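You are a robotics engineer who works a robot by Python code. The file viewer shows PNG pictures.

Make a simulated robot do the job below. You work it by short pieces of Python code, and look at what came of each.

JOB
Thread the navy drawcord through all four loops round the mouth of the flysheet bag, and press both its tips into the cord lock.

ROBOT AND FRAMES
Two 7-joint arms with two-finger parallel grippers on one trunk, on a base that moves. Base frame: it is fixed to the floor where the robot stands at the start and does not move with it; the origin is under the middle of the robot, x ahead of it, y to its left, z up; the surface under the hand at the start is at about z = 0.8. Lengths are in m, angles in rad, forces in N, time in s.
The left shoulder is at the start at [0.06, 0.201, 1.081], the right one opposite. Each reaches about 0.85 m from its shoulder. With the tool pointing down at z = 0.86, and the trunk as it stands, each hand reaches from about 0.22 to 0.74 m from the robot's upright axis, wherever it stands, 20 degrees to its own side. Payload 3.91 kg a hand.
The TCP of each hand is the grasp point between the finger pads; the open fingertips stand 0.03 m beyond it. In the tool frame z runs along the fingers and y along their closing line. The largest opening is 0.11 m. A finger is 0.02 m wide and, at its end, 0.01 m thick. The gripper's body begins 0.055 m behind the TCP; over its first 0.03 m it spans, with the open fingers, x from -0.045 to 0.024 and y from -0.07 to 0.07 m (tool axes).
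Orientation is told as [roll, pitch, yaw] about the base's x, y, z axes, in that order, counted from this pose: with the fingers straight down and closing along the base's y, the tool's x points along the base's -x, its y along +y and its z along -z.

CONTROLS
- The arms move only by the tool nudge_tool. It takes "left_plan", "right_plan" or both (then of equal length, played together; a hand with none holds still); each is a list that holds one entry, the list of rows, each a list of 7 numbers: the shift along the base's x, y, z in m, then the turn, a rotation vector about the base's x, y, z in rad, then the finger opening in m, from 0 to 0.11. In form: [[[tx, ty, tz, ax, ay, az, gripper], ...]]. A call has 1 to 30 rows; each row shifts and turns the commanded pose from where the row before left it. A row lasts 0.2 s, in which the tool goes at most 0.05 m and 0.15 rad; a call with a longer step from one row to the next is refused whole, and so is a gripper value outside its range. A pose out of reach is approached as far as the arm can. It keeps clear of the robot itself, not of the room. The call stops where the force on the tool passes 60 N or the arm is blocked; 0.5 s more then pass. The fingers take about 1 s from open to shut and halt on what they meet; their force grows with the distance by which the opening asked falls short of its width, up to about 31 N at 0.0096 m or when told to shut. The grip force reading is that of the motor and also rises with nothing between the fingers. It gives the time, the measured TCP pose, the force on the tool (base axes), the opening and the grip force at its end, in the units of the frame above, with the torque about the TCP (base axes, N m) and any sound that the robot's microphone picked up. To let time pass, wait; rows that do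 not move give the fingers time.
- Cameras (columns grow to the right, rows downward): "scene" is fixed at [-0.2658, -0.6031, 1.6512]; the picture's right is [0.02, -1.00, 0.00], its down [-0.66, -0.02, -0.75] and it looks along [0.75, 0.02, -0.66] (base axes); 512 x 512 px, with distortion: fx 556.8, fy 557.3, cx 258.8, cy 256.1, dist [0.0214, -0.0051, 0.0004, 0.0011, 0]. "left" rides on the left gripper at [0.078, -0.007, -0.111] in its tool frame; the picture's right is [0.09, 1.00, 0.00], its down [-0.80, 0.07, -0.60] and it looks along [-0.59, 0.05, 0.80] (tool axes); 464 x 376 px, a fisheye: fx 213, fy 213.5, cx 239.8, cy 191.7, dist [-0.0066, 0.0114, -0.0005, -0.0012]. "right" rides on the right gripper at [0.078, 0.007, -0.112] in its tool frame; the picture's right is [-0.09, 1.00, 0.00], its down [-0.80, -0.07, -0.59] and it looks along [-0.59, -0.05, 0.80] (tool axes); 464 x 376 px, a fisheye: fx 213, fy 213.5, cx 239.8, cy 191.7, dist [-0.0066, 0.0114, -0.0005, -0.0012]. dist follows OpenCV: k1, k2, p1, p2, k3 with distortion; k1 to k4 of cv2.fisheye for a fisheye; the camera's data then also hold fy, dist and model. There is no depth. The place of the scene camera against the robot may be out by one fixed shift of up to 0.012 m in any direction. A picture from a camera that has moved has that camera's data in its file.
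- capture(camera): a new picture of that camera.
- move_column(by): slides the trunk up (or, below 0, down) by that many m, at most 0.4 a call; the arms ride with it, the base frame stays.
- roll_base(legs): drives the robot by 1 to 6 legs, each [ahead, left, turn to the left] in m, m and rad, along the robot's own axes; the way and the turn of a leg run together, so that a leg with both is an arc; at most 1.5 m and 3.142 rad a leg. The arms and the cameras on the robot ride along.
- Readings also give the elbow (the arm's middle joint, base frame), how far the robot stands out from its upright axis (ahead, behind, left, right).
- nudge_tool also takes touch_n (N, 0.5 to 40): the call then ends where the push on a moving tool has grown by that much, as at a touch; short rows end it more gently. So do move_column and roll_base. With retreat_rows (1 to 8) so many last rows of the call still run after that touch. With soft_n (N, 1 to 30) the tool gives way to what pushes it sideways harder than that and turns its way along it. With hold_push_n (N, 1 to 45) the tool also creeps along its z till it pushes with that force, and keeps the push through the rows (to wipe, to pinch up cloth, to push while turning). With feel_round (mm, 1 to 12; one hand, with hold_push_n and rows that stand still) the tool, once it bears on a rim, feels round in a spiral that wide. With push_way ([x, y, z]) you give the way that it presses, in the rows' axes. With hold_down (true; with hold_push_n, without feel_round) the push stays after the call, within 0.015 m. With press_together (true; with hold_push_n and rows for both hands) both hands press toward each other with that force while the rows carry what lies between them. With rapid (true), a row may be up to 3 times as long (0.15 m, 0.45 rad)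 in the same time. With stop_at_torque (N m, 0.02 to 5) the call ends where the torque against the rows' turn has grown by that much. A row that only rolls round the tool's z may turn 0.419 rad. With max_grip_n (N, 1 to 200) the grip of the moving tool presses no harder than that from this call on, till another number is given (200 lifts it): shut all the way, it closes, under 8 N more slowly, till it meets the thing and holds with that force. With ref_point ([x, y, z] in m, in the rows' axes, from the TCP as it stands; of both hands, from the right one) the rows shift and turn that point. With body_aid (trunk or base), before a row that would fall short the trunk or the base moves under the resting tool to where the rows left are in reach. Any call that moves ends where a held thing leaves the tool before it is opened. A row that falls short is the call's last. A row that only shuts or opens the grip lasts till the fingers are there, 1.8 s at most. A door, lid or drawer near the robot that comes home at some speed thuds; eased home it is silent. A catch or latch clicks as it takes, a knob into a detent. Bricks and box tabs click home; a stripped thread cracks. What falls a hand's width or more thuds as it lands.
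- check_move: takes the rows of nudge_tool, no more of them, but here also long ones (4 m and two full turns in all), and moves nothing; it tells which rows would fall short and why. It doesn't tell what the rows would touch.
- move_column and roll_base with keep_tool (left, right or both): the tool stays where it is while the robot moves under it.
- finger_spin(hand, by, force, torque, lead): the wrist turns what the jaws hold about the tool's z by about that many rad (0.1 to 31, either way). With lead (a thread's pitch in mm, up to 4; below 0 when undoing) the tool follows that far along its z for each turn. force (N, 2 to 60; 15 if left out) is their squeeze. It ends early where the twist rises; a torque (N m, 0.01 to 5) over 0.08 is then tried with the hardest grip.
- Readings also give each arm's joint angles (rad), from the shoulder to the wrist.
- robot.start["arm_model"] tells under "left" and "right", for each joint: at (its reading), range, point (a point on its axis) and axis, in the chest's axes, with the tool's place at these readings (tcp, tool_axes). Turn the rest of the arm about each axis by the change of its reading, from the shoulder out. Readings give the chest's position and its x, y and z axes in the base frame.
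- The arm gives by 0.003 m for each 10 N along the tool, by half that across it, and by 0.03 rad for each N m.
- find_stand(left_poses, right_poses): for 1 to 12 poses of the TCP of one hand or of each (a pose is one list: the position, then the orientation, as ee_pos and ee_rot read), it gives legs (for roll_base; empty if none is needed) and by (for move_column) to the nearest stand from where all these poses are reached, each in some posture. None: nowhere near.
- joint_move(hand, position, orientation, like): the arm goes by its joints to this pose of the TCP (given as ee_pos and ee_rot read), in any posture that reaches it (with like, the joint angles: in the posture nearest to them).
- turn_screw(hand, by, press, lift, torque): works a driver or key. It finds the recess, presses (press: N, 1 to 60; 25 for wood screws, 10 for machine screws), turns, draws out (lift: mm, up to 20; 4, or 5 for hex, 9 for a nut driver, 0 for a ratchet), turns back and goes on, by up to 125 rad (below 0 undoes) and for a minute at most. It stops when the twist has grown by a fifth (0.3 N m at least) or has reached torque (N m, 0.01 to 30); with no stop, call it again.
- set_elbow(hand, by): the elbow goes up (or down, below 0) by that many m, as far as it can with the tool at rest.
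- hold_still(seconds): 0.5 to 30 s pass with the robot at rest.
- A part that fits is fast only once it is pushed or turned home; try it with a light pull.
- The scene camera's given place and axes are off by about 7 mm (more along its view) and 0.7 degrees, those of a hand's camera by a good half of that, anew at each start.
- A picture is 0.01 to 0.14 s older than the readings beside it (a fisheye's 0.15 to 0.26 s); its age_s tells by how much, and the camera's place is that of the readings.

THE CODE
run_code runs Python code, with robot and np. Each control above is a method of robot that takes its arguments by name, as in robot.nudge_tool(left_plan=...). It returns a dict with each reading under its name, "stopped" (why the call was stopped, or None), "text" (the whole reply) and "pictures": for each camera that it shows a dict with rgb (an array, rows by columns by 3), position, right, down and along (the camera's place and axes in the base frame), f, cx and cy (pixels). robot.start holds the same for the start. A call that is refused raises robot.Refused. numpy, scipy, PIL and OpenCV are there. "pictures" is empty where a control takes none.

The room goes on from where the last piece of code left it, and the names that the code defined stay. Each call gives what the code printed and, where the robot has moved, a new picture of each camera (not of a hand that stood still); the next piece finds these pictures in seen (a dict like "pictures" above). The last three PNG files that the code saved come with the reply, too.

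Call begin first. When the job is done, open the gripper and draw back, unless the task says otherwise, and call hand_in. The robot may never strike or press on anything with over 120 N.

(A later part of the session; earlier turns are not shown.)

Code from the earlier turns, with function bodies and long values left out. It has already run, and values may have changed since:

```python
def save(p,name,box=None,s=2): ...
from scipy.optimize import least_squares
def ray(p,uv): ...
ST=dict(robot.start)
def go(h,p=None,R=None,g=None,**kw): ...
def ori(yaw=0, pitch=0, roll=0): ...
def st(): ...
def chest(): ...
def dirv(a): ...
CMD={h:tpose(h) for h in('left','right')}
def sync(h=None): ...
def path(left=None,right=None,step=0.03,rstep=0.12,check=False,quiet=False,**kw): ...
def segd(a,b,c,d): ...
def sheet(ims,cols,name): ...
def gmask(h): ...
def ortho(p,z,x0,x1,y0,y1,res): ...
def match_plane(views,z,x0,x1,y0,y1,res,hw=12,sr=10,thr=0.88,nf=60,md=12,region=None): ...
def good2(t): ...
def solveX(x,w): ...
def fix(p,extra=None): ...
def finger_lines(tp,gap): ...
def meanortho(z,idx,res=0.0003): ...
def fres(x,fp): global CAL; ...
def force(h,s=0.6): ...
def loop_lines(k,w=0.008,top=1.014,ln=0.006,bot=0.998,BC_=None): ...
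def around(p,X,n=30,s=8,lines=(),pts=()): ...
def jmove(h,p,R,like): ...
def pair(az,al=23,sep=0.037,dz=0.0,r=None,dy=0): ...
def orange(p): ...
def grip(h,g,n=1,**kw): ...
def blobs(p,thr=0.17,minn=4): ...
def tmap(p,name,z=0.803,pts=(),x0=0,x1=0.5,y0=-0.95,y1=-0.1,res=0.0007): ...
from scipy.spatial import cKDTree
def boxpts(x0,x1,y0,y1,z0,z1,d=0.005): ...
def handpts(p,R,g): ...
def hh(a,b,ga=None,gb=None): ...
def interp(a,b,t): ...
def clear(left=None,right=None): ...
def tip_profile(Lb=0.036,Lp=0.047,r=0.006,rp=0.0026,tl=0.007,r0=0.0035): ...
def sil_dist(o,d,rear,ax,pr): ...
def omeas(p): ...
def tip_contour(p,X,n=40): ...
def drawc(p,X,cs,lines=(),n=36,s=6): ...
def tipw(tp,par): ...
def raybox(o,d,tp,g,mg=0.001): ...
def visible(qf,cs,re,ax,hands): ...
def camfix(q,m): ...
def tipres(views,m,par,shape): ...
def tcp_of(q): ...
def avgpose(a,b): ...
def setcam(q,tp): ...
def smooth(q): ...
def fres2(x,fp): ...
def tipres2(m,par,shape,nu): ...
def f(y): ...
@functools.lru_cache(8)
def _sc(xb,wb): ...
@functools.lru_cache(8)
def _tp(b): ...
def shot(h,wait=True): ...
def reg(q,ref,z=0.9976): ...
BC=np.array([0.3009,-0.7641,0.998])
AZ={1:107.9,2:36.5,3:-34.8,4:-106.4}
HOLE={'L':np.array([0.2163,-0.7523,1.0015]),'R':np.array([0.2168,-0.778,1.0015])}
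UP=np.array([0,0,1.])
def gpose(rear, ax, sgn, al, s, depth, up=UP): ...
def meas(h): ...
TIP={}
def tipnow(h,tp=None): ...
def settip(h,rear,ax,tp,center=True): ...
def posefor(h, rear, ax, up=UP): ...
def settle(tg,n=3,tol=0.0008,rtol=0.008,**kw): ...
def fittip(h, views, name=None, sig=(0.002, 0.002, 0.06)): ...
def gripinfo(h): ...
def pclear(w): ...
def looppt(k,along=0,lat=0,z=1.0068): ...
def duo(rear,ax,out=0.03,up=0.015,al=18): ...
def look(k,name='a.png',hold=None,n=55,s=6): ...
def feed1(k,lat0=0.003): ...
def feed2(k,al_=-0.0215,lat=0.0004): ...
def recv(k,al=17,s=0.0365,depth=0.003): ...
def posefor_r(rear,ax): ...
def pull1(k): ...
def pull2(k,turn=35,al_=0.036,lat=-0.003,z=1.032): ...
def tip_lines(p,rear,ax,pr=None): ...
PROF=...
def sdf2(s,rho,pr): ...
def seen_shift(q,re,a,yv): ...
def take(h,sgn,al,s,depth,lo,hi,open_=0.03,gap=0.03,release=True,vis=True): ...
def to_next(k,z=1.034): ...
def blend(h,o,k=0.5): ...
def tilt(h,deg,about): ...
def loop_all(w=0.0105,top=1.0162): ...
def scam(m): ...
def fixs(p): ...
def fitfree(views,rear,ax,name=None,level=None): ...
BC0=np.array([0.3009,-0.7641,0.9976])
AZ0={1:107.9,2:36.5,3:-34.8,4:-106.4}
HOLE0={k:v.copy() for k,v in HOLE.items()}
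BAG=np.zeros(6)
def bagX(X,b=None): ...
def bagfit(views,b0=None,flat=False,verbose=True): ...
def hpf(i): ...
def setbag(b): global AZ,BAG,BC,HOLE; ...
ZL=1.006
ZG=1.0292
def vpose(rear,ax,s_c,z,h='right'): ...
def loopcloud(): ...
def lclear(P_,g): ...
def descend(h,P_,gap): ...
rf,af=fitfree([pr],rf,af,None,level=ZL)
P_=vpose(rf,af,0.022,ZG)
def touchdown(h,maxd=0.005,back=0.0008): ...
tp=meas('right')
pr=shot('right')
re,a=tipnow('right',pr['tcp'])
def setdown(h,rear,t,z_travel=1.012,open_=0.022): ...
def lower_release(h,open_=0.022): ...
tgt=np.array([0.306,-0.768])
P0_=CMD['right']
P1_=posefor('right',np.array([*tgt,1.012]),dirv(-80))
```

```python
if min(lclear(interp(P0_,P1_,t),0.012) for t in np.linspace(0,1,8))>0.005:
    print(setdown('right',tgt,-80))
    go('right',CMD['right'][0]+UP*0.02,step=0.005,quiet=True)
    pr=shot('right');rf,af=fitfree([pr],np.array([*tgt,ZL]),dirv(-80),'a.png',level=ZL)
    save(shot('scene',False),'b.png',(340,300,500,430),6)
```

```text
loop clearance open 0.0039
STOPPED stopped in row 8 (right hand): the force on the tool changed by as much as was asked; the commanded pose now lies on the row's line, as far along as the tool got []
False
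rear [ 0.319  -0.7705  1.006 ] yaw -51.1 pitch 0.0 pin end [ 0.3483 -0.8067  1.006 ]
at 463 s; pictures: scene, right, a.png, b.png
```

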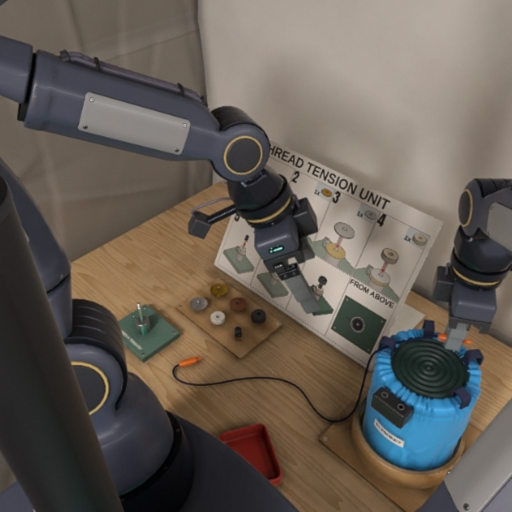

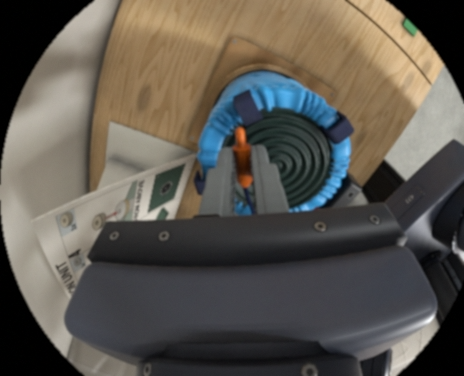

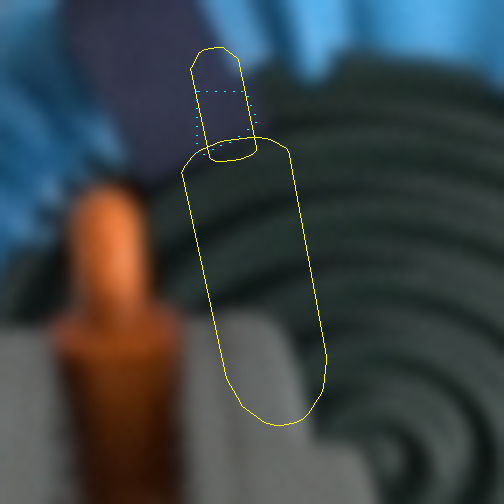

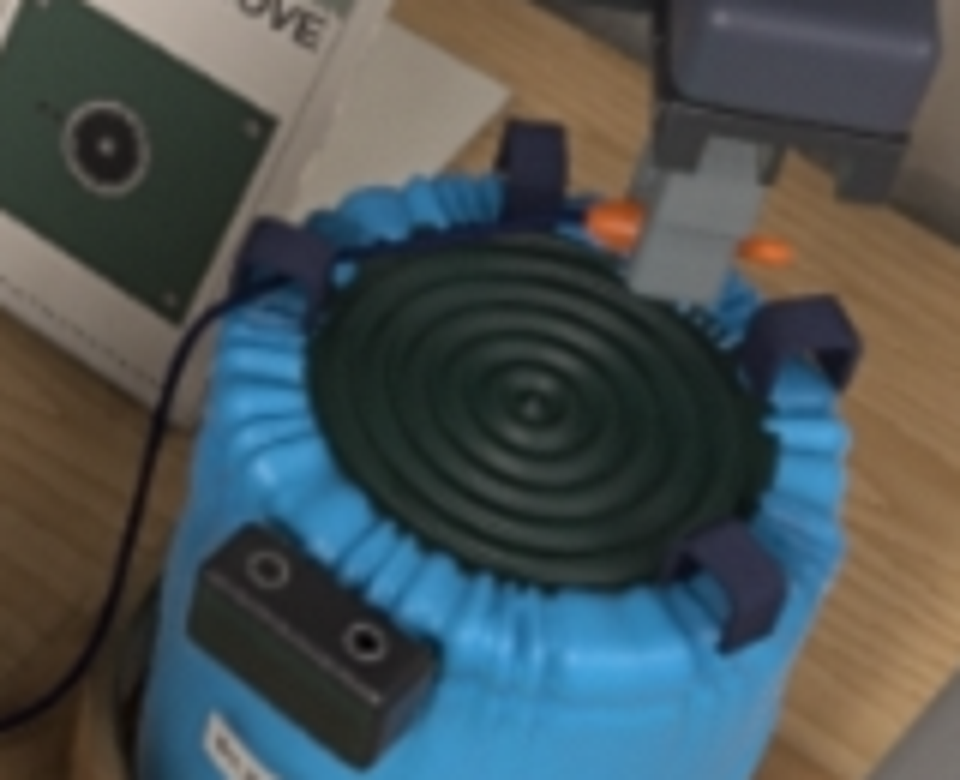

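```python
st();re,a=tipnow('right');print(re,a,force('right',2.0))
W=[([0.27,-0.68,1.10],ori(-25,-35),0.09),([0.285,-0.705,1.085],ori(0,-38),0.09)]
print([round(hh(w_[:2],CMD['right'],0.09,0.012),3) for w_ in W])
path(left=W[:1],step=0.015,touch_n=5);pl=shot('left');ps=fixs(shot('scene',False))
around(pl,looppt(2,0,-0.015),50,10).save('a.png')
b=bagfit([pl,ps],flat=True)
```

```text
left [ 0.2103 -0.6     1.1383] [ -0.  -24.9 -45.1] F [1.2, 0.3, -0.3] gap 0.0898 0.0 q [-0.447, -0.045, -0.12, 2.19, -0.199, 0.726, -0.38]
right [ 0.341  -0.7727  1.0538] [ -0.5   0.  121. ] F [-0.3, 0.5, 0.6] gap 0.0111 31.1 q [-0.227, 0.728, 0.272, 1.541, -0.557, 1.112, -1.365]
base [-0.1486 -0.7229 -0.001 ] t 463.1 trunk [-0.585, 0.005]
[ 0.331  -0.7544  1.0322] [ 0.515  -0.8572  0.0023] [-0.5045 -0.3399 -0.1   ]
[np.float64(0.039), np.float64(0.011)]
bag d mm [ 1.6 -1.2  0.2] rot deg [-0.   -0.   -2.02] n [5680, 5765]
at 471 s; pictures: scene, left, a.png
```

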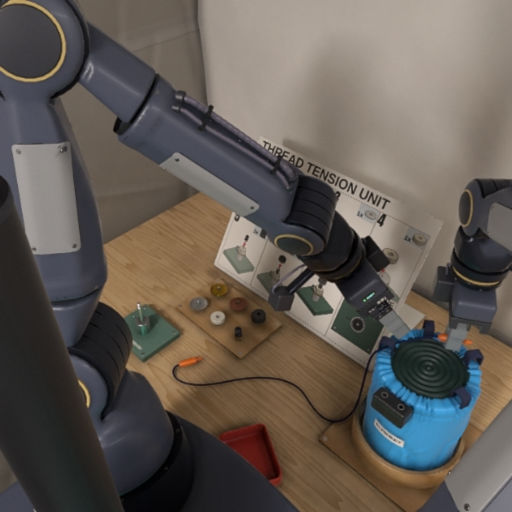

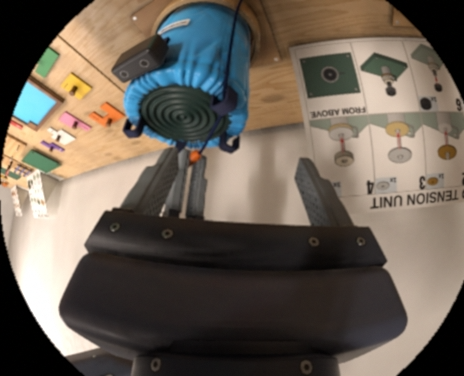

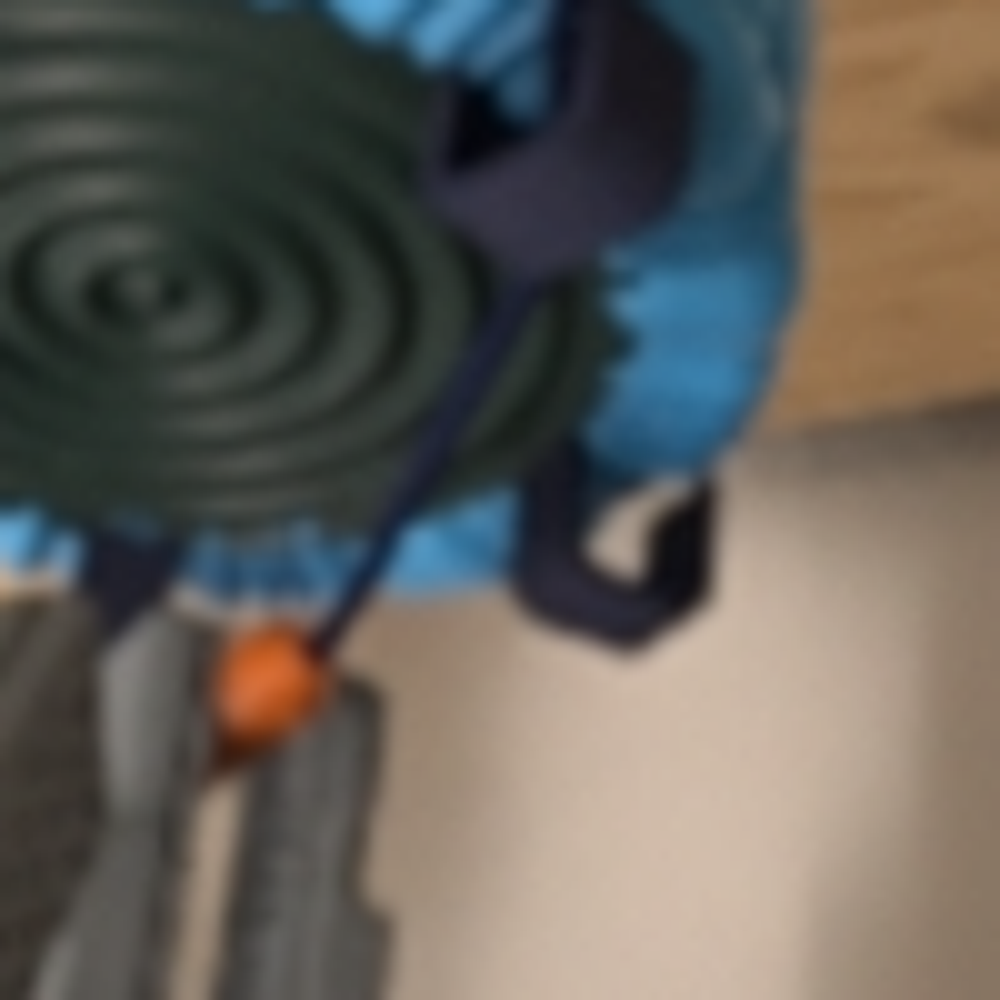

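```python
def tipcloud(h,P_):
    re,a=TIP[h];n=np.cross(a,[0,1,0]);return np.array([re+a*s+r*(n*np.cos(t)+np.array([0,1,0])*np.sin(t)) for s in np.arange(.002,.047,.002) for r in[0.006 if s<.035 else .0026] for t in np.arange(0,6.28,.6)])@P_[1].T+P_[0]
def lclear(P_,g,h=None):
    pts=handpts(P_[0],P_[1],g)
    if h: pts=np.r_[pts,tipcloud(h,P_)]
    return round(cKDTree(loopcloud()).query(pts)[0].min(),4)
def setdown(h,rear,t,open_=0.022):
    ax=dirv(t);P_=posefor(h,np.array([rear[0],rear[1],ZL]),ax);print('  loop clearance open',lclear(P_,open_,h))
    if tipnow(h)[0][2]<1.028:
        r=go(h,CMD[h][0]+UP*(1.03-tipnow(h)[0][2]),step=0.004,touch_n=4,quiet=True)
        if r['stopped']: return False
    r=go(h,P_[0]+UP*0.024,P_[1],step=0.005,rstep=0.06,touch_n=4,quiet=True)
    if r['stopped']: return False
    r=go(h,P_[0]+UP*0.005,P_[1],step=0.004,touch_n=3,quiet=True)
    if r['stopped']: return False
    return lower_release(h,open_)
sync('right')
path(left=[([0.23,-0.635,1.11],ori(-35,-35),0.09)],step=0.015)
tgt=np.array([0.304,-0.768]);ok=setdown('right',tgt,-80);print(ok)
if ok:
    go('right',CMD['right'][0]+UP*0.02,step=0.005,quiet=True)
    pr=shot('right');rf,af=fitfree([pr],np.array([*tgt,ZL]),dirv(-80),'a.png',level=ZL)
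    save(shot('scene',False),'b.png',(340,300,500,430),6)
```

```text
loop clearance open 0.0054
  rear [ 0.3034 -0.7672  1.0071] F [-0.306  -0.8405  0.6   ]
right gap 0.022 grip 0.1 F [0.1685 0.9857 0.    ] None
True
rear [ 0.3034 -0.767   1.006 ] yaw -79.9 pitch 0.0 pin end [ 0.3115 -0.8129  1.006 ]
at 481 s; pictures: scene, right, left, a.png, b.png
```

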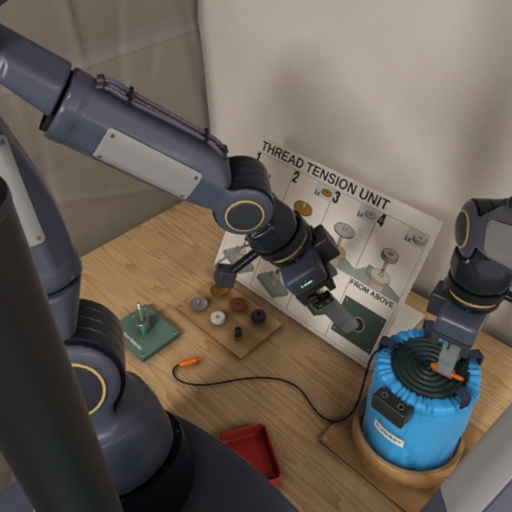

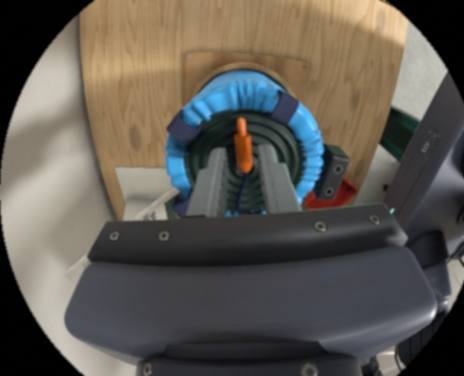

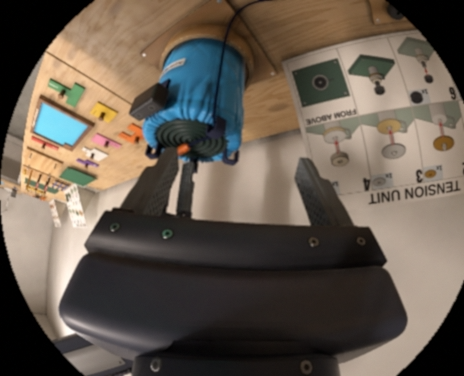

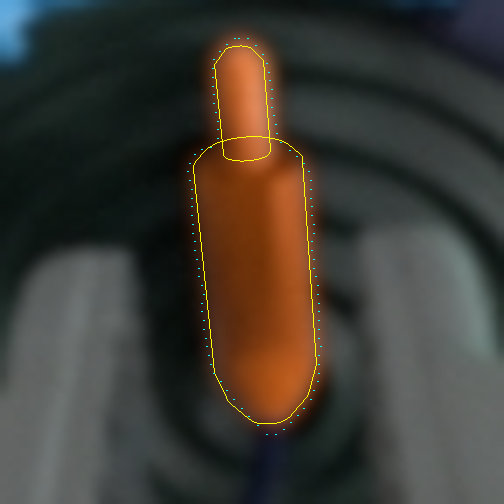

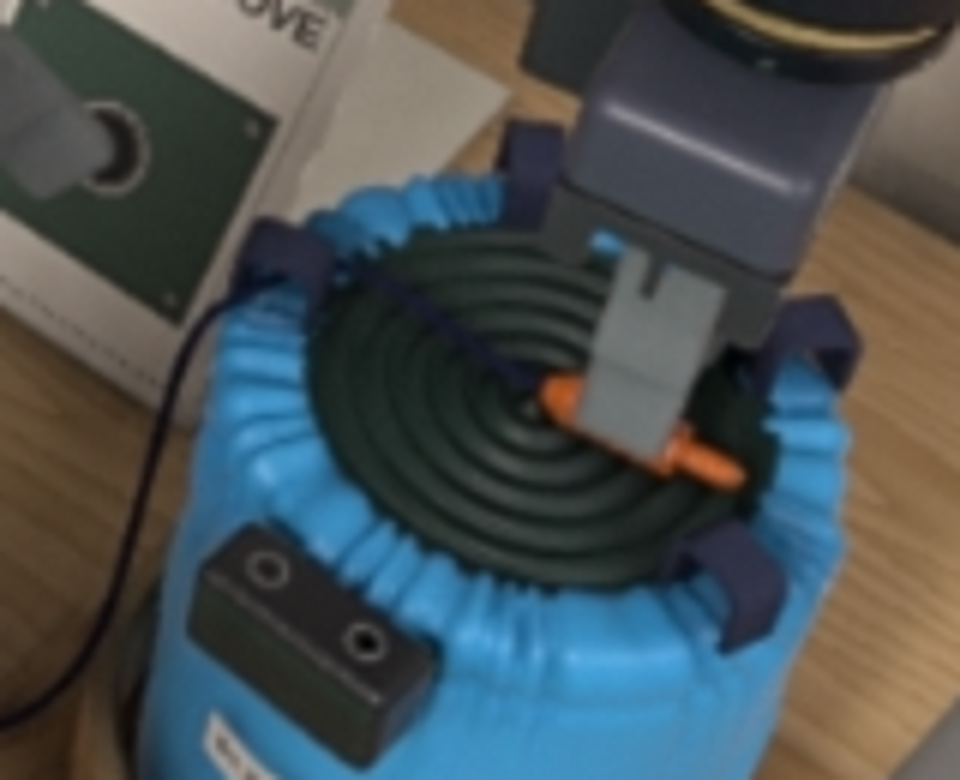

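```python
def pick(h,rear,ax,s_c,gap=0.022,name=None,above=0.022):
    P_=vpose(rear,ax,s_c,ZG,h);print('  loop clearance',lclear(P_,gap))
    r=go(h,P_[0]+UP*above,P_[1],gap,step=0.008,rstep=0.08,touch_n=4,quiet=True)
    if r['stopped']: return False
    settle({h:(P_[0]+UP*above,P_[1])},n=2,touch_n=4)
    r=go(h,CMD[h][0]-UP*(above-0.006),step=0.004,touch_n=3,quiet=True)
    if r['stopped']: return False
    settle({h:(P_[0]+UP*0.005,P_[1])},n=2,touch_n=3)
    p=meas(h)[0];r=go(h,CMD[h][0]+UP*(ZG-p[2]),step=0.0015,touch_n=3,quiet=True)
    p=meas(h)[0]
    if p[2]>ZG+0.0008 and not r['stopped']: go(h,CMD[h][0]-UP*(p[2]-ZG),step=0.001,touch_n=3,quiet=True);p=meas(h)[0]
    print('  at',((p-P_[0])*1000).round(1),'F',force(h))
    if p[2]>ZG+0.002: print('TOO HIGH');return False
    grip(h,0.0,2)
    if not 0.0098<ST[h+'_finger_gap']<0.0122: print('BAD GAP');return False
    settip(h,rear,ax,meas(h));gripinfo(h);return True
def ownfit(h,name=None,k=0.8):
    # along-axis slip and pitch from the hand's own camera
    q=shot(h);o=fittip(h,[q],name,sig=(0.001,0.0005,0.015));blend(h,o,k)
ok=pick('right',rf,af,0.0024)
if ok:
    go('right',CMD['right'][0]+UP*0.026,step=0.005,touch_n=4,quiet=True);ownfit('right','a.png')
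    t2=AZ[2]-90
    W=[posefor('right',np.array([0.32,-0.715,1.034]),dirv(-70)),posefor('right',np.array([0.326,-0.665,1.034]),dirv(t2)),posefor('right',looppt(2,-0.0585,0.001,1.03),dirv(t2))]
    print(clear(right=W),[pclear(w_) for w_ in W]);path(right=W,check=True)
```

```text
loop clearance 0.0208
  settled right 2 [ 0.   1.2 -0. ] 0.18
  settled right 2 [-0.   0.7 -0.2] 0.25
  at [ 0.8 -0.  -0.3] F [-0.1414  0.0039  0.1   ]
right gap 0.0109 grip 31.0 F [-0.2101  0.0765 -0.2   ] None
right corners (s, height above axis) mm [(np.float64(-7.8), np.float64(-7.6)), (np.float64(12.2), np.float64(-7.6))]
fit d(along,perp) mm [0.5 0.1] pitch,yaw deg [-0.5 -0.4] other cam shift [0. 0. 0.] sd [0.3 0.5 0.8]
right corners (s, height above axis) mm [(np.float64(-8.3), np.float64(-7.4)), (np.float64(11.7), np.float64(-7.5))]
[np.float64(0.042), np.float64(0.036), np.float64(0.036)] [np.float64(0.136), np.float64(0.12), np.float64(0.122)]
every row is in reach
at 491 s; pictures: scene, right, a.png
```

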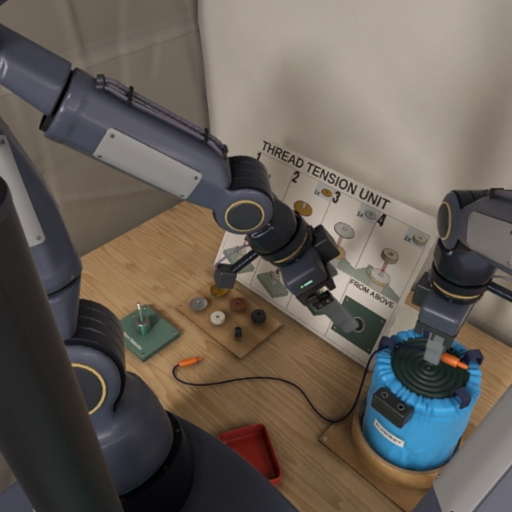

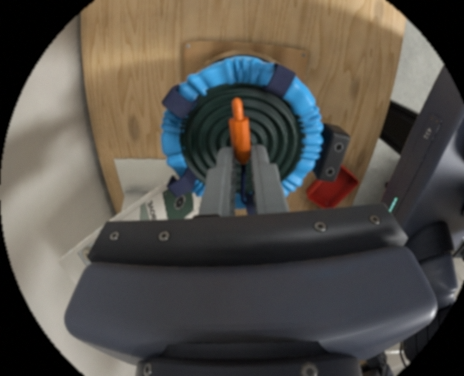

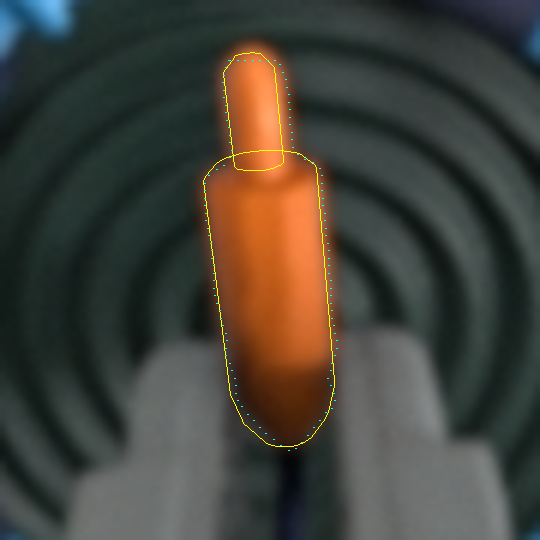

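```python
path(left=[([0.205,-0.63,1.10],ori(-30,-38),0.09)],step=0.015)
r=path(right=W,step=0.005,rstep=0.06,touch_n=4,quiet=True)
def look2(k,hold=None,name='a.png',fitbag=True,X=None,n=50,s=6):
    vs=[shot('right'),shot('left',False),fixs(shot('scene',False))]
    b=bagfit(vs[:1],flat=True) if fitbag else None
    ims=[]
    for q in vs:
        ln=loop_lines(k,0.0105,1.0165,0.00625) if q['hand']=='right' else []
        if hold and q['hand']=='right': ln=ln+tip_lines(q,*tipnow(hold,vs[0]['tcp']))
        ims.append(around(q,looppt(k,-0.012) if X is None else X,n,s,ln))
    sheet(ims,3,name);return vs,b
vs,b=look2(2,'right')
```

```text
bag d mm [ 2.3 -1.5 -0. ] rot deg [ 0.    0.   -2.06] n [5808]
at 498 s; pictures: scene, right, left, a.png
```

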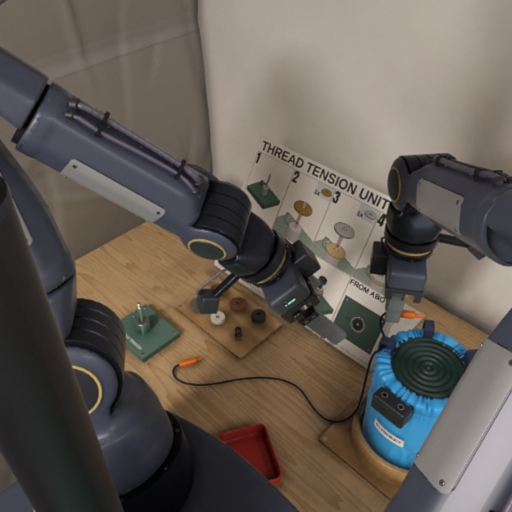

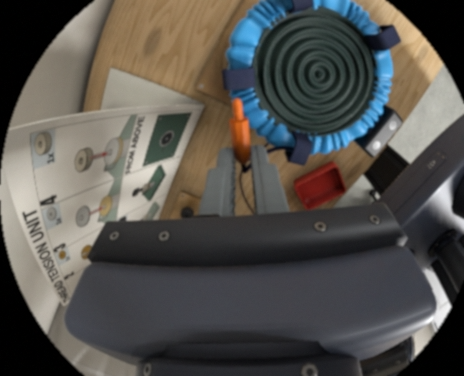

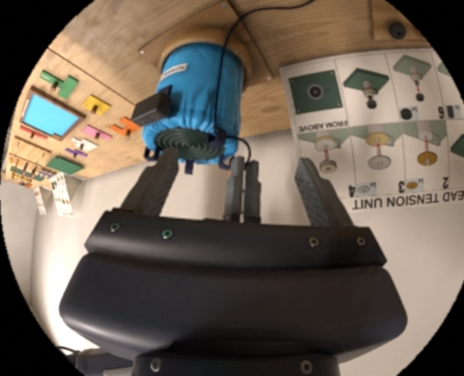

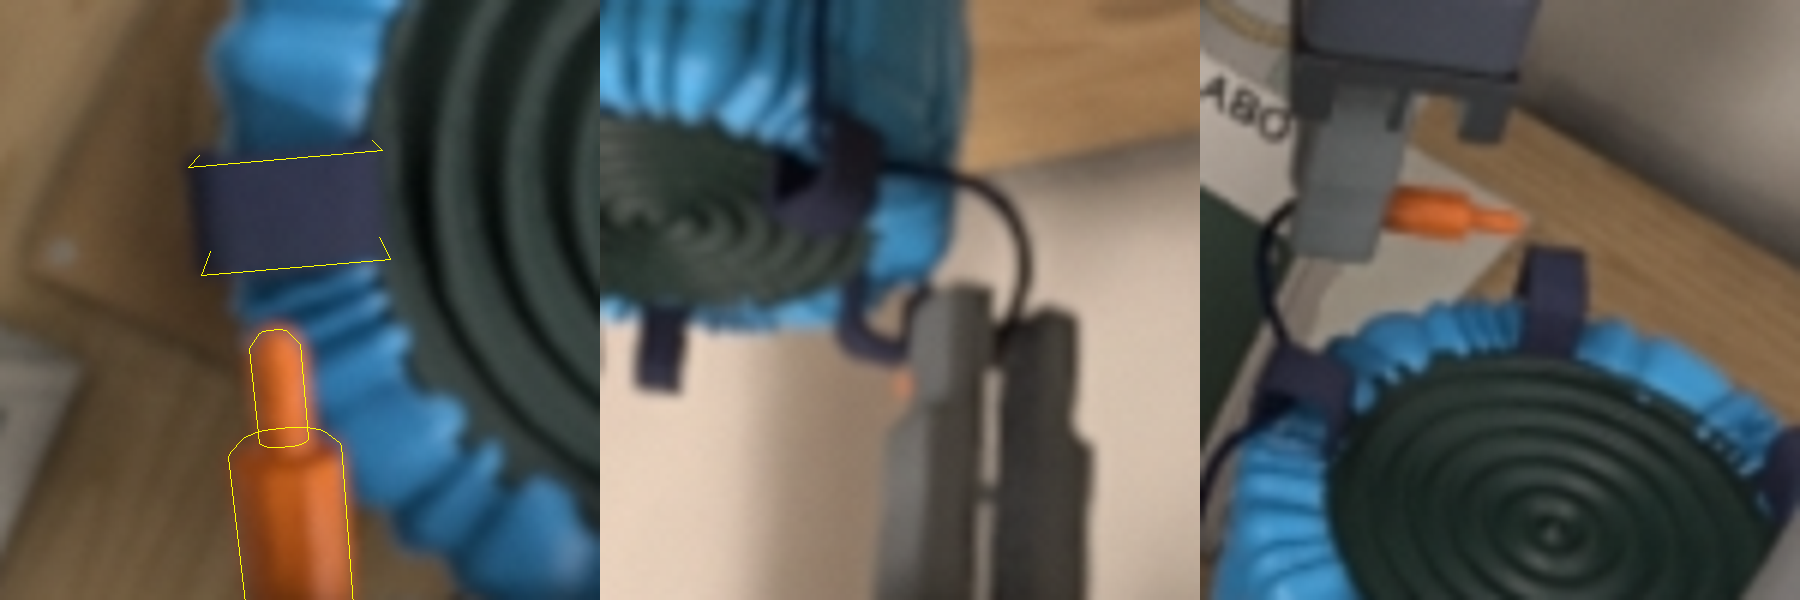

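```python
def relpos(k,h='right',tp=None):
    re,a=tipnow(h,tp);e=re-looppt(k,0,0,0);return np.array([e@dirv(AZ[k]-90),e@dirv(AZ[k]),e[2]])
def insert(k,h='right',ZA=1.0078,end=None):
    ax=dirv(AZ[k]-90)
    P_=posefor(h,looppt(k,-0.0585,0,1.016),ax);r=go(h,*P_,step=0.004,touch_n=3,quiet=True)
    if r['stopped']: return False
    settle({h:P_},n=1,touch_n=3)
    r=go(h,CMD[h][0]-UP*(1.016-ZA-0.0005),step=0.002,touch_n=3,quiet=True)
    if r['stopped']: return False
    r=go(h,CMD[h][0]+ax*0.013,step=0.002,touch_n=3,quiet=True)
    if r['stopped']: return False
    settle({h:posefor(h,looppt(k,-0.045,0,ZA),ax)},touch_n=3,tol=0.0007)
    if ST['stopped']: return False
    re,a=TIP[h];front=max((np.array([sx,0,.03])-re)@a for sx in(-.01,.01));end=end or -(0.00625+0.0015+front)
    for tgt_ in(-0.033,end):
        e=relpos(k,h);r=go(h,CMD[h][0]+ax*(tgt_-e[0])-dirv(AZ[k])*e[1]*0.5,step=0.0015,touch_n=3,quiet=True)
        print('  along,lat,z',relpos(k,h).round(4),'F',force(h))
        if r['stopped']: return False
    return True
ok=insert(2);print(ok);vs,b=look2(2,'right')
```

```text
settled right 1 [0.4 0.3 0.3] 0.22
  settled right 3 [-0.5 -0.7  0. ] 0.65
  along,lat,z [-0.0322  0.0004  1.0085] F [-0.1075 -1.3411  0.5   ]
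  along,lat,z [-0.0201  0.0007  1.0097] F [-0.6265  0.3709 -0.4   ]
True
bag d mm [ 2.7 -1.9  0. ] rot deg [-0.    0.   -2.14] n [5544]
at 510 s; pictures: scene, right, a.png
```

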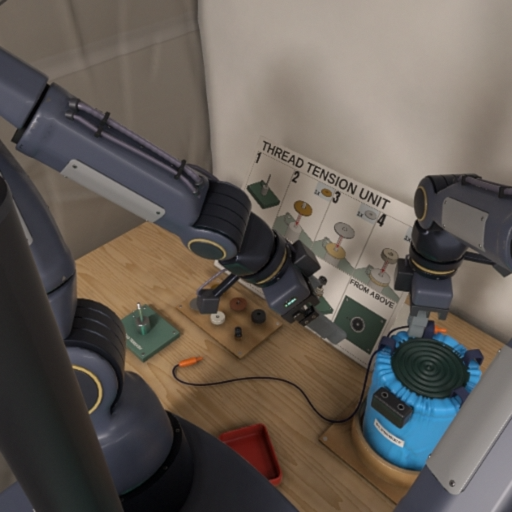

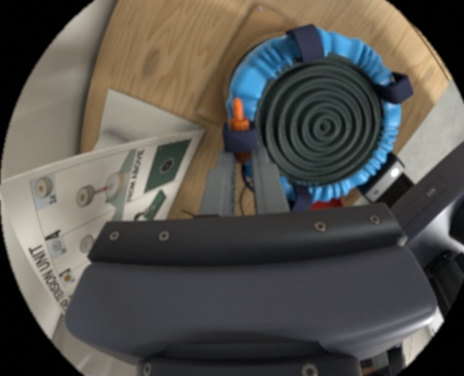

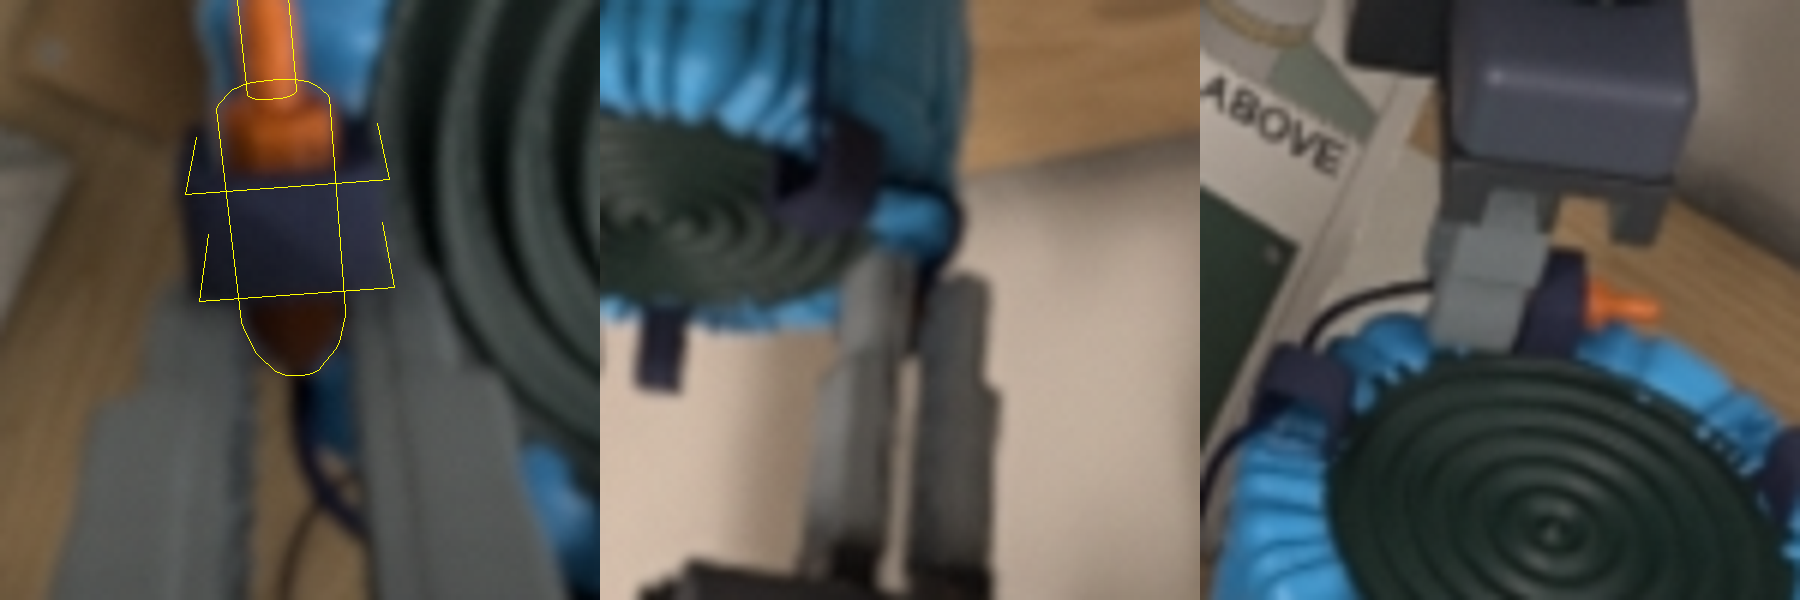

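```python
def release_in_loop(k,h='right'):
    ax=dirv(AZ[k]-90);e=relpos(k,h)
    go(h,CMD[h][0]+ax*0.001-UP*(e[2]-ZL-0.0004),step=0.001,touch_n=3,quiet=True);print('  ',relpos(k,h).round(4),force(h))
    re,a=tipnow(h);grip(h,0.02,3)
    go(h,CMD[h][0]-ax*0.002,quiet=True);r=go(h,CMD[h][0]+UP*0.025,step=0.004,touch_n=3,quiet=True)
    if r['stopped']: return None
    go(h,CMD[h][0]+ax*0.02,None,0.022,step=0.005,quiet=True)
    return re,a
def seen_in_loop(q,re,a):
    # shift along and across the tip from the part that shows
    cs=tip_contour(q,re+a*.04,24);d=ray(q,cs);n=np.cross(UP,a);n/=np.linalg.norm(n)
    H=q['position']+d*((ZL-q['position'][2])/d[:,2])[:,None];m=(H-re)@a>0.0335;d=d[m]
    f=lambda y:np.r_[(sil_dist(q['position'],d,re+a*y[0]+n*y[1],a,PROF)-y[2])/0.0005,(y[2]-0.0002)/0.0002]
    y=least_squares(f,np.zeros(3),x_scale=1e-3,loss='cauchy').x;print('  seen shift',(y*1000).round(1),len(d));return re+a*y[0]+n*y[1]
re,a=release_in_loop(2);re[2]=ZL;a=a*[1,1,0];a/=np.linalg.norm(a)
vs,b=look2(2,None,X=looppt(2,0.004));re2=seen_in_loop(vs[0],re,a)
around(vs[0],looppt(2,0.004),40,9,tip_lines(vs[0],re2,a)+loop_lines(2,0.0105,1.0165,0.00625)).save('b.png')
print('shoulder along',(re2+a*.0348-looppt(2))@dirv(AZ[2]-90))
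```

```text
[-0.0196  0.0003  1.0055] [-0.6913  0.5848  2.9   ]
right gap 0.0196 grip 0.1 F [0.6458 0.336  1.3   ] None
bag d mm [ 2.2 -1.9  0. ] rot deg [-0.    0.   -2.24] n [5334]
  seen shift [-0.6 -1.2  0.4] 31
shoulder along 0.014718637237579517
at 517 s; pictures: scene, right, a.png, b.png
```

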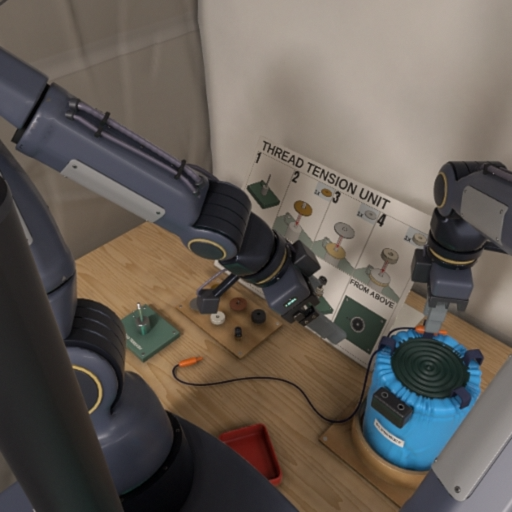

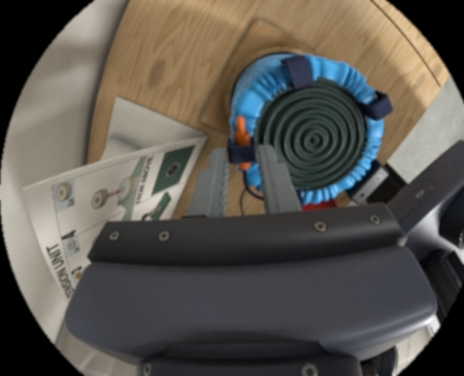

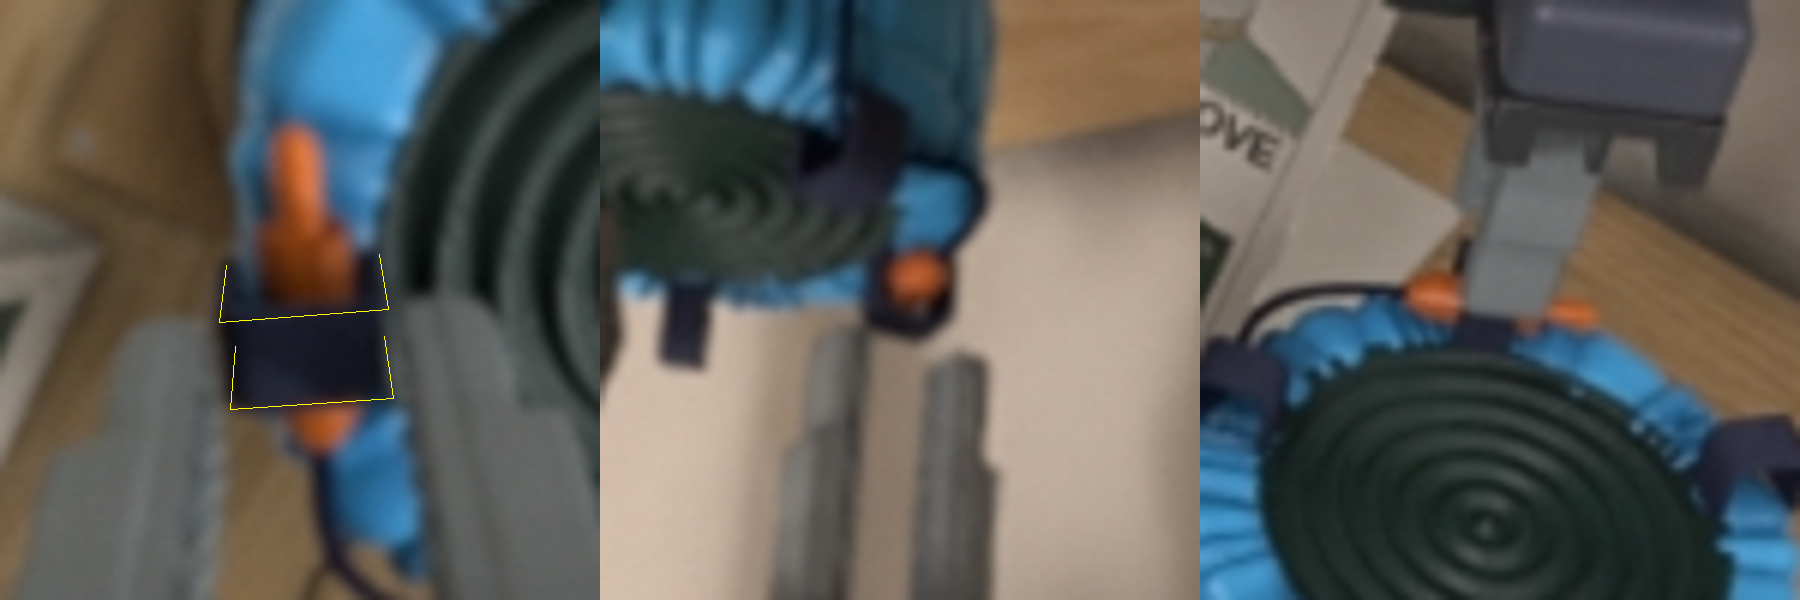

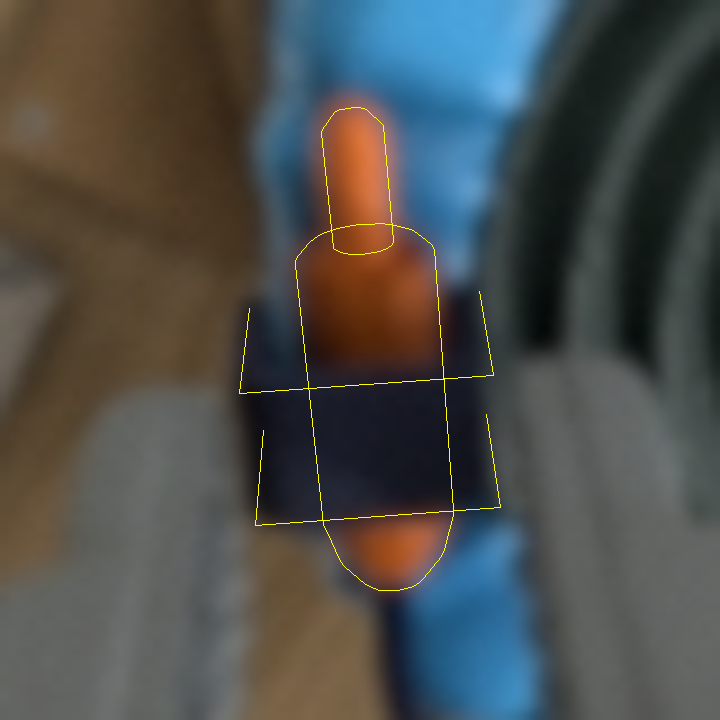

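```python
def front_grip(k,re,a,h='right'):
    t=dirv(AZ[k]-90);s_c=0.0177-(re-looppt(k))@t
    if not pick(h,re,a,s_c,gap=0.026,above=0.024): return False
    e=relpos(k,h);r=go(h,CMD[h][0]+t*0.012+UP*0.001-dirv(AZ[k])*e[1]*0.5,step=0.0015,touch_n=3,quiet=True)
    print('  ',relpos(k,h).round(4),force(h),ST[h+'_finger_gap'])
    if r['stopped'] or ST[h+'_finger_gap']<0.0095: return False
    re,a=tipnow(h);grip(h,0.026,3);re[2]=ZL;a=a*[1,1,0];a/=np.linalg.norm(a)
    P_=vpose(re,a,0.0185-(re-looppt(k))@t,ZG,h)
    p=meas(h)[0];r=go(h,CMD[h][0]+(P_[0]-p)+UP*0.001,step=0.003,touch_n=3,quiet=True)
    if r['stopped']: return False
    q=shot(h);re=seen_in_loop(q,re,a);P_=vpose(re,a,0.0185-(re-looppt(k))@t,ZG,h);settle({h:P_},n=2,touch_n=3)
    grip(h,0.0,2)
    if not 0.0098<ST[h+'_finger_gap']<0.0122: print('BAD GAP');return False
    settip(h,re,a,meas(h));gripinfo(h);return True
ok=front_grip(2,re2,a);print(ok);vs,b=look2(2,'right',X=looppt(2,0.004))
```

```text
loop clearance 0.0018
  settled right 2 [0.7 1.1 0.6] 0.19
  settled right 2 [ 0.5 -1.2 -0.3] 0.25
  at [-1.4 -2.3  0.4] F [0.3592 0.2024 0.2   ]
right gap 0.0111 grip 31.5 F [2.687  2.5436 0.    ] None
right corners (s, height above axis) mm [(np.float64(28.2), np.float64(-7.5)), (np.float64(48.2), np.float64(-7.6))]
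   [-0.0091  0.0007  1.0079] [-0.611   0.9363 -0.9   ] 0.0111
right gap 0.0258 grip 0.1 F [ 0.1569  0.5616 -0.6   ] None
  seen shift [ 0.5 -1.1  0.3] 35
  settled right 2 [-0.8 -0.5 -0.3] 0.2
right gap 0.0112 grip 30.7 F [-0.2595  0.856  -0.5   ] None
right corners (s, height above axis) mm [(np.float64(16.7), np.float64(-7.2)), (np.float64(36.7), np.float64(-7.3))]
True
bag d mm [ 3.1 -1.7 -0. ] rot deg [-0.   0.  -2.7] n [4198]
at 533 s; pictures: scene, right, a.png
```

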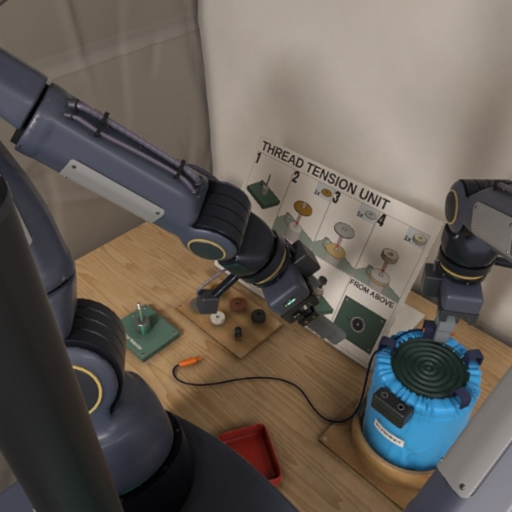

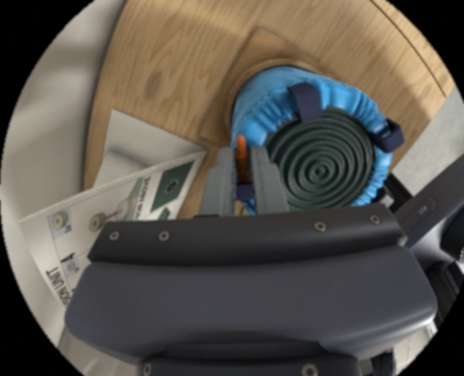

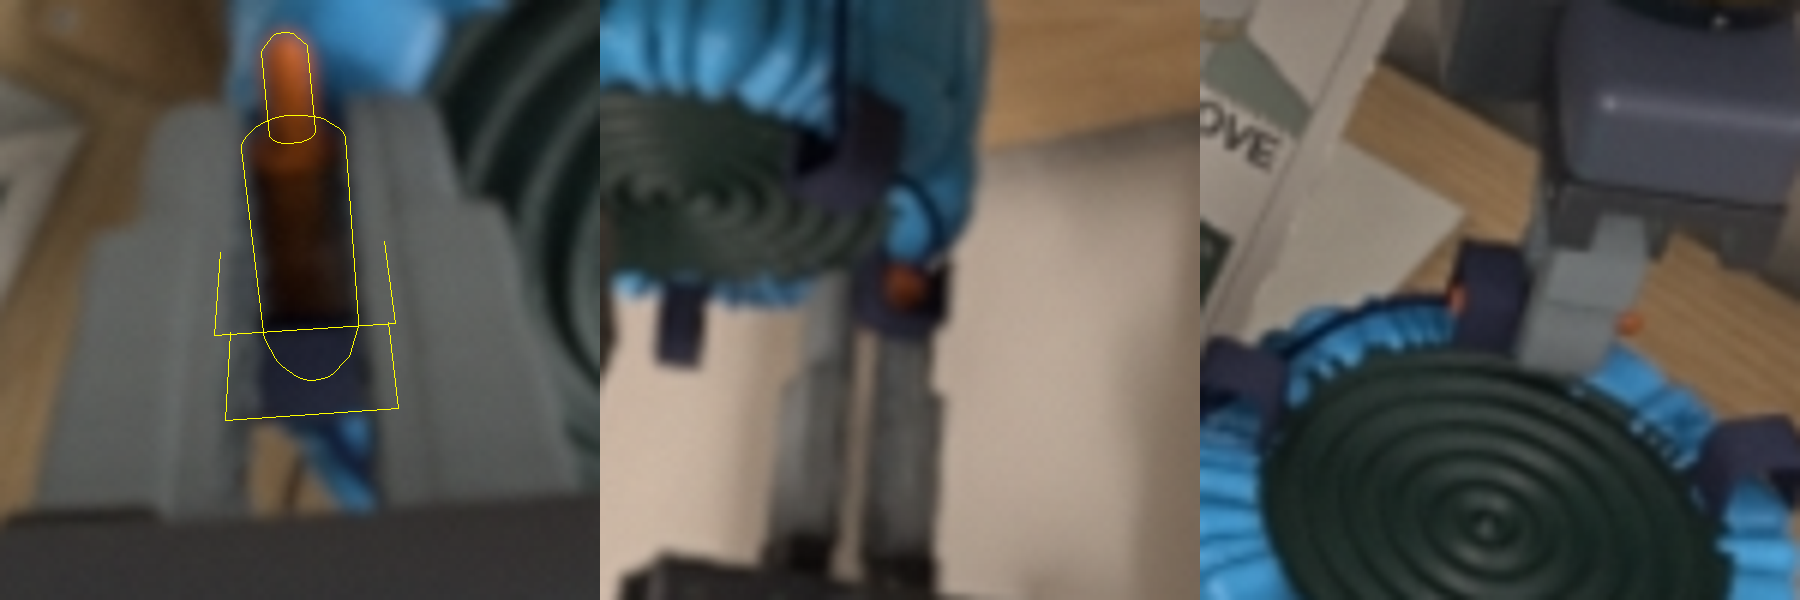

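```python
def pullsteps(k,vecs,h='right',name='a.png',X=None,n=42,cols=4,step=0.002,lim=2.5):
    ims=[];ims2=[]
    for v in vecs:
        r=go(h,CMD[h][0]+v,step=step,touch_n=3,quiet=True);F=force(h,1.0)
        print('  ',relpos(k,h).round(4),'F',F.round(1),ST[h+'_finger_gap'])
        X_=looppt(k,-0.01) if X is None else X
        ims.append(around(fixs(shot('scene',False)),X_,n,5));ims2.append(around(shot('left' if h=='right' else 'right',False),X_,n,5))
        if r['stopped'] or np.linalg.norm(F)>lim: break
    sheet(ims+ims2,len(ims),name);return not r['stopped']
t=dirv(AZ[2]-90)
pullsteps(2,[t*0.008+UP*0.001]+[t*0.008]*3)
```

```text
[ 0.0003 -0.0007  1.0073] F [1.4 1.  0.3] 0.0112
STOPPED stopped in row 5 (right hand): the force on the tool changed by as much as was asked; the commanded pose now lies on the row's line, as far along as the tool got []
   [ 0.0085 -0.0002  1.0077] F [-0.3  0.7  0.1] 0.0112
at 538 s; pictures: scene, right, a.png
```

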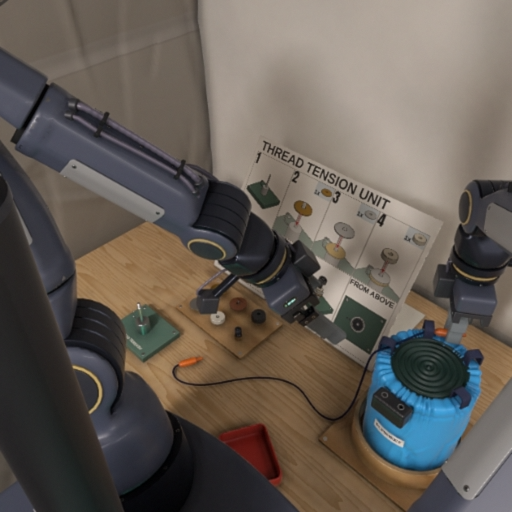

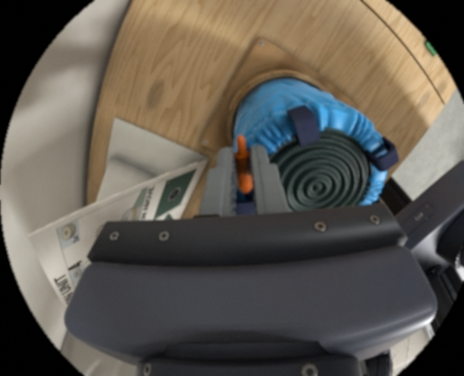

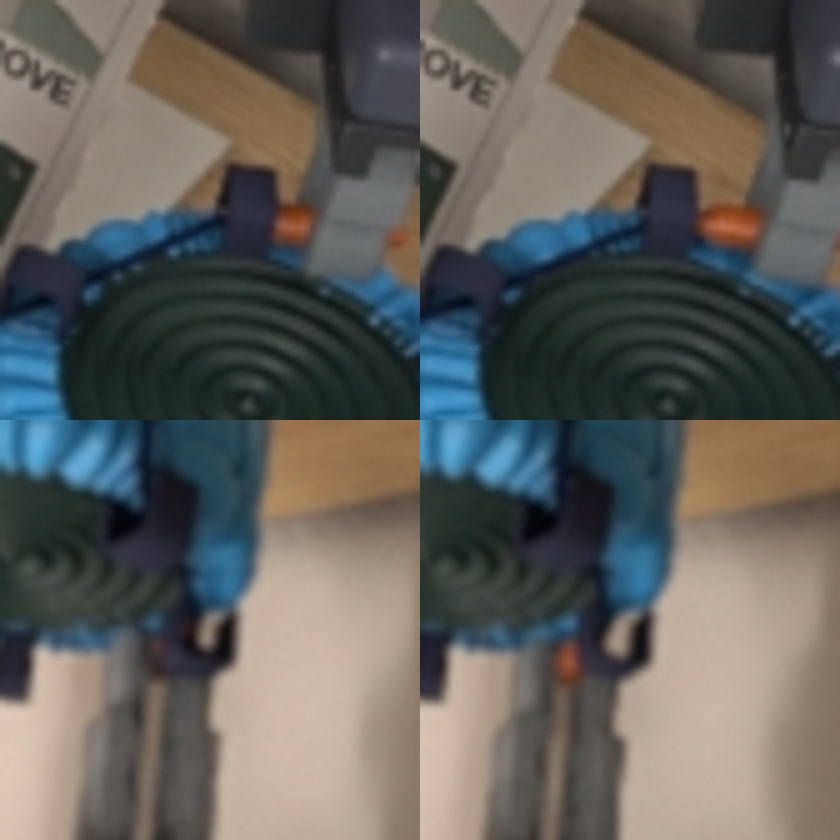

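```python
W=[([0.22,-0.66,1.06],ori(-55,-30),0.09),([0.245,-0.69,1.065],ori(-50,-25),0.09)]
print(clear(left=W),[lclear(w_[:2],0.09) for w_ in W])
path(left=W[:1],step=0.015,touch_n=5);pl=shot('left')
save(pl,'a.png',(140,20,340,220),5)
save(shot('scene',False),'b.png',(300,320,440,460),7)
```

```text
[np.float64(0.114), np.float64(0.075)] [np.float64(0.0492), np.float64(0.0302)]
at 542 s; pictures: scene, left, a.png, b.png
```

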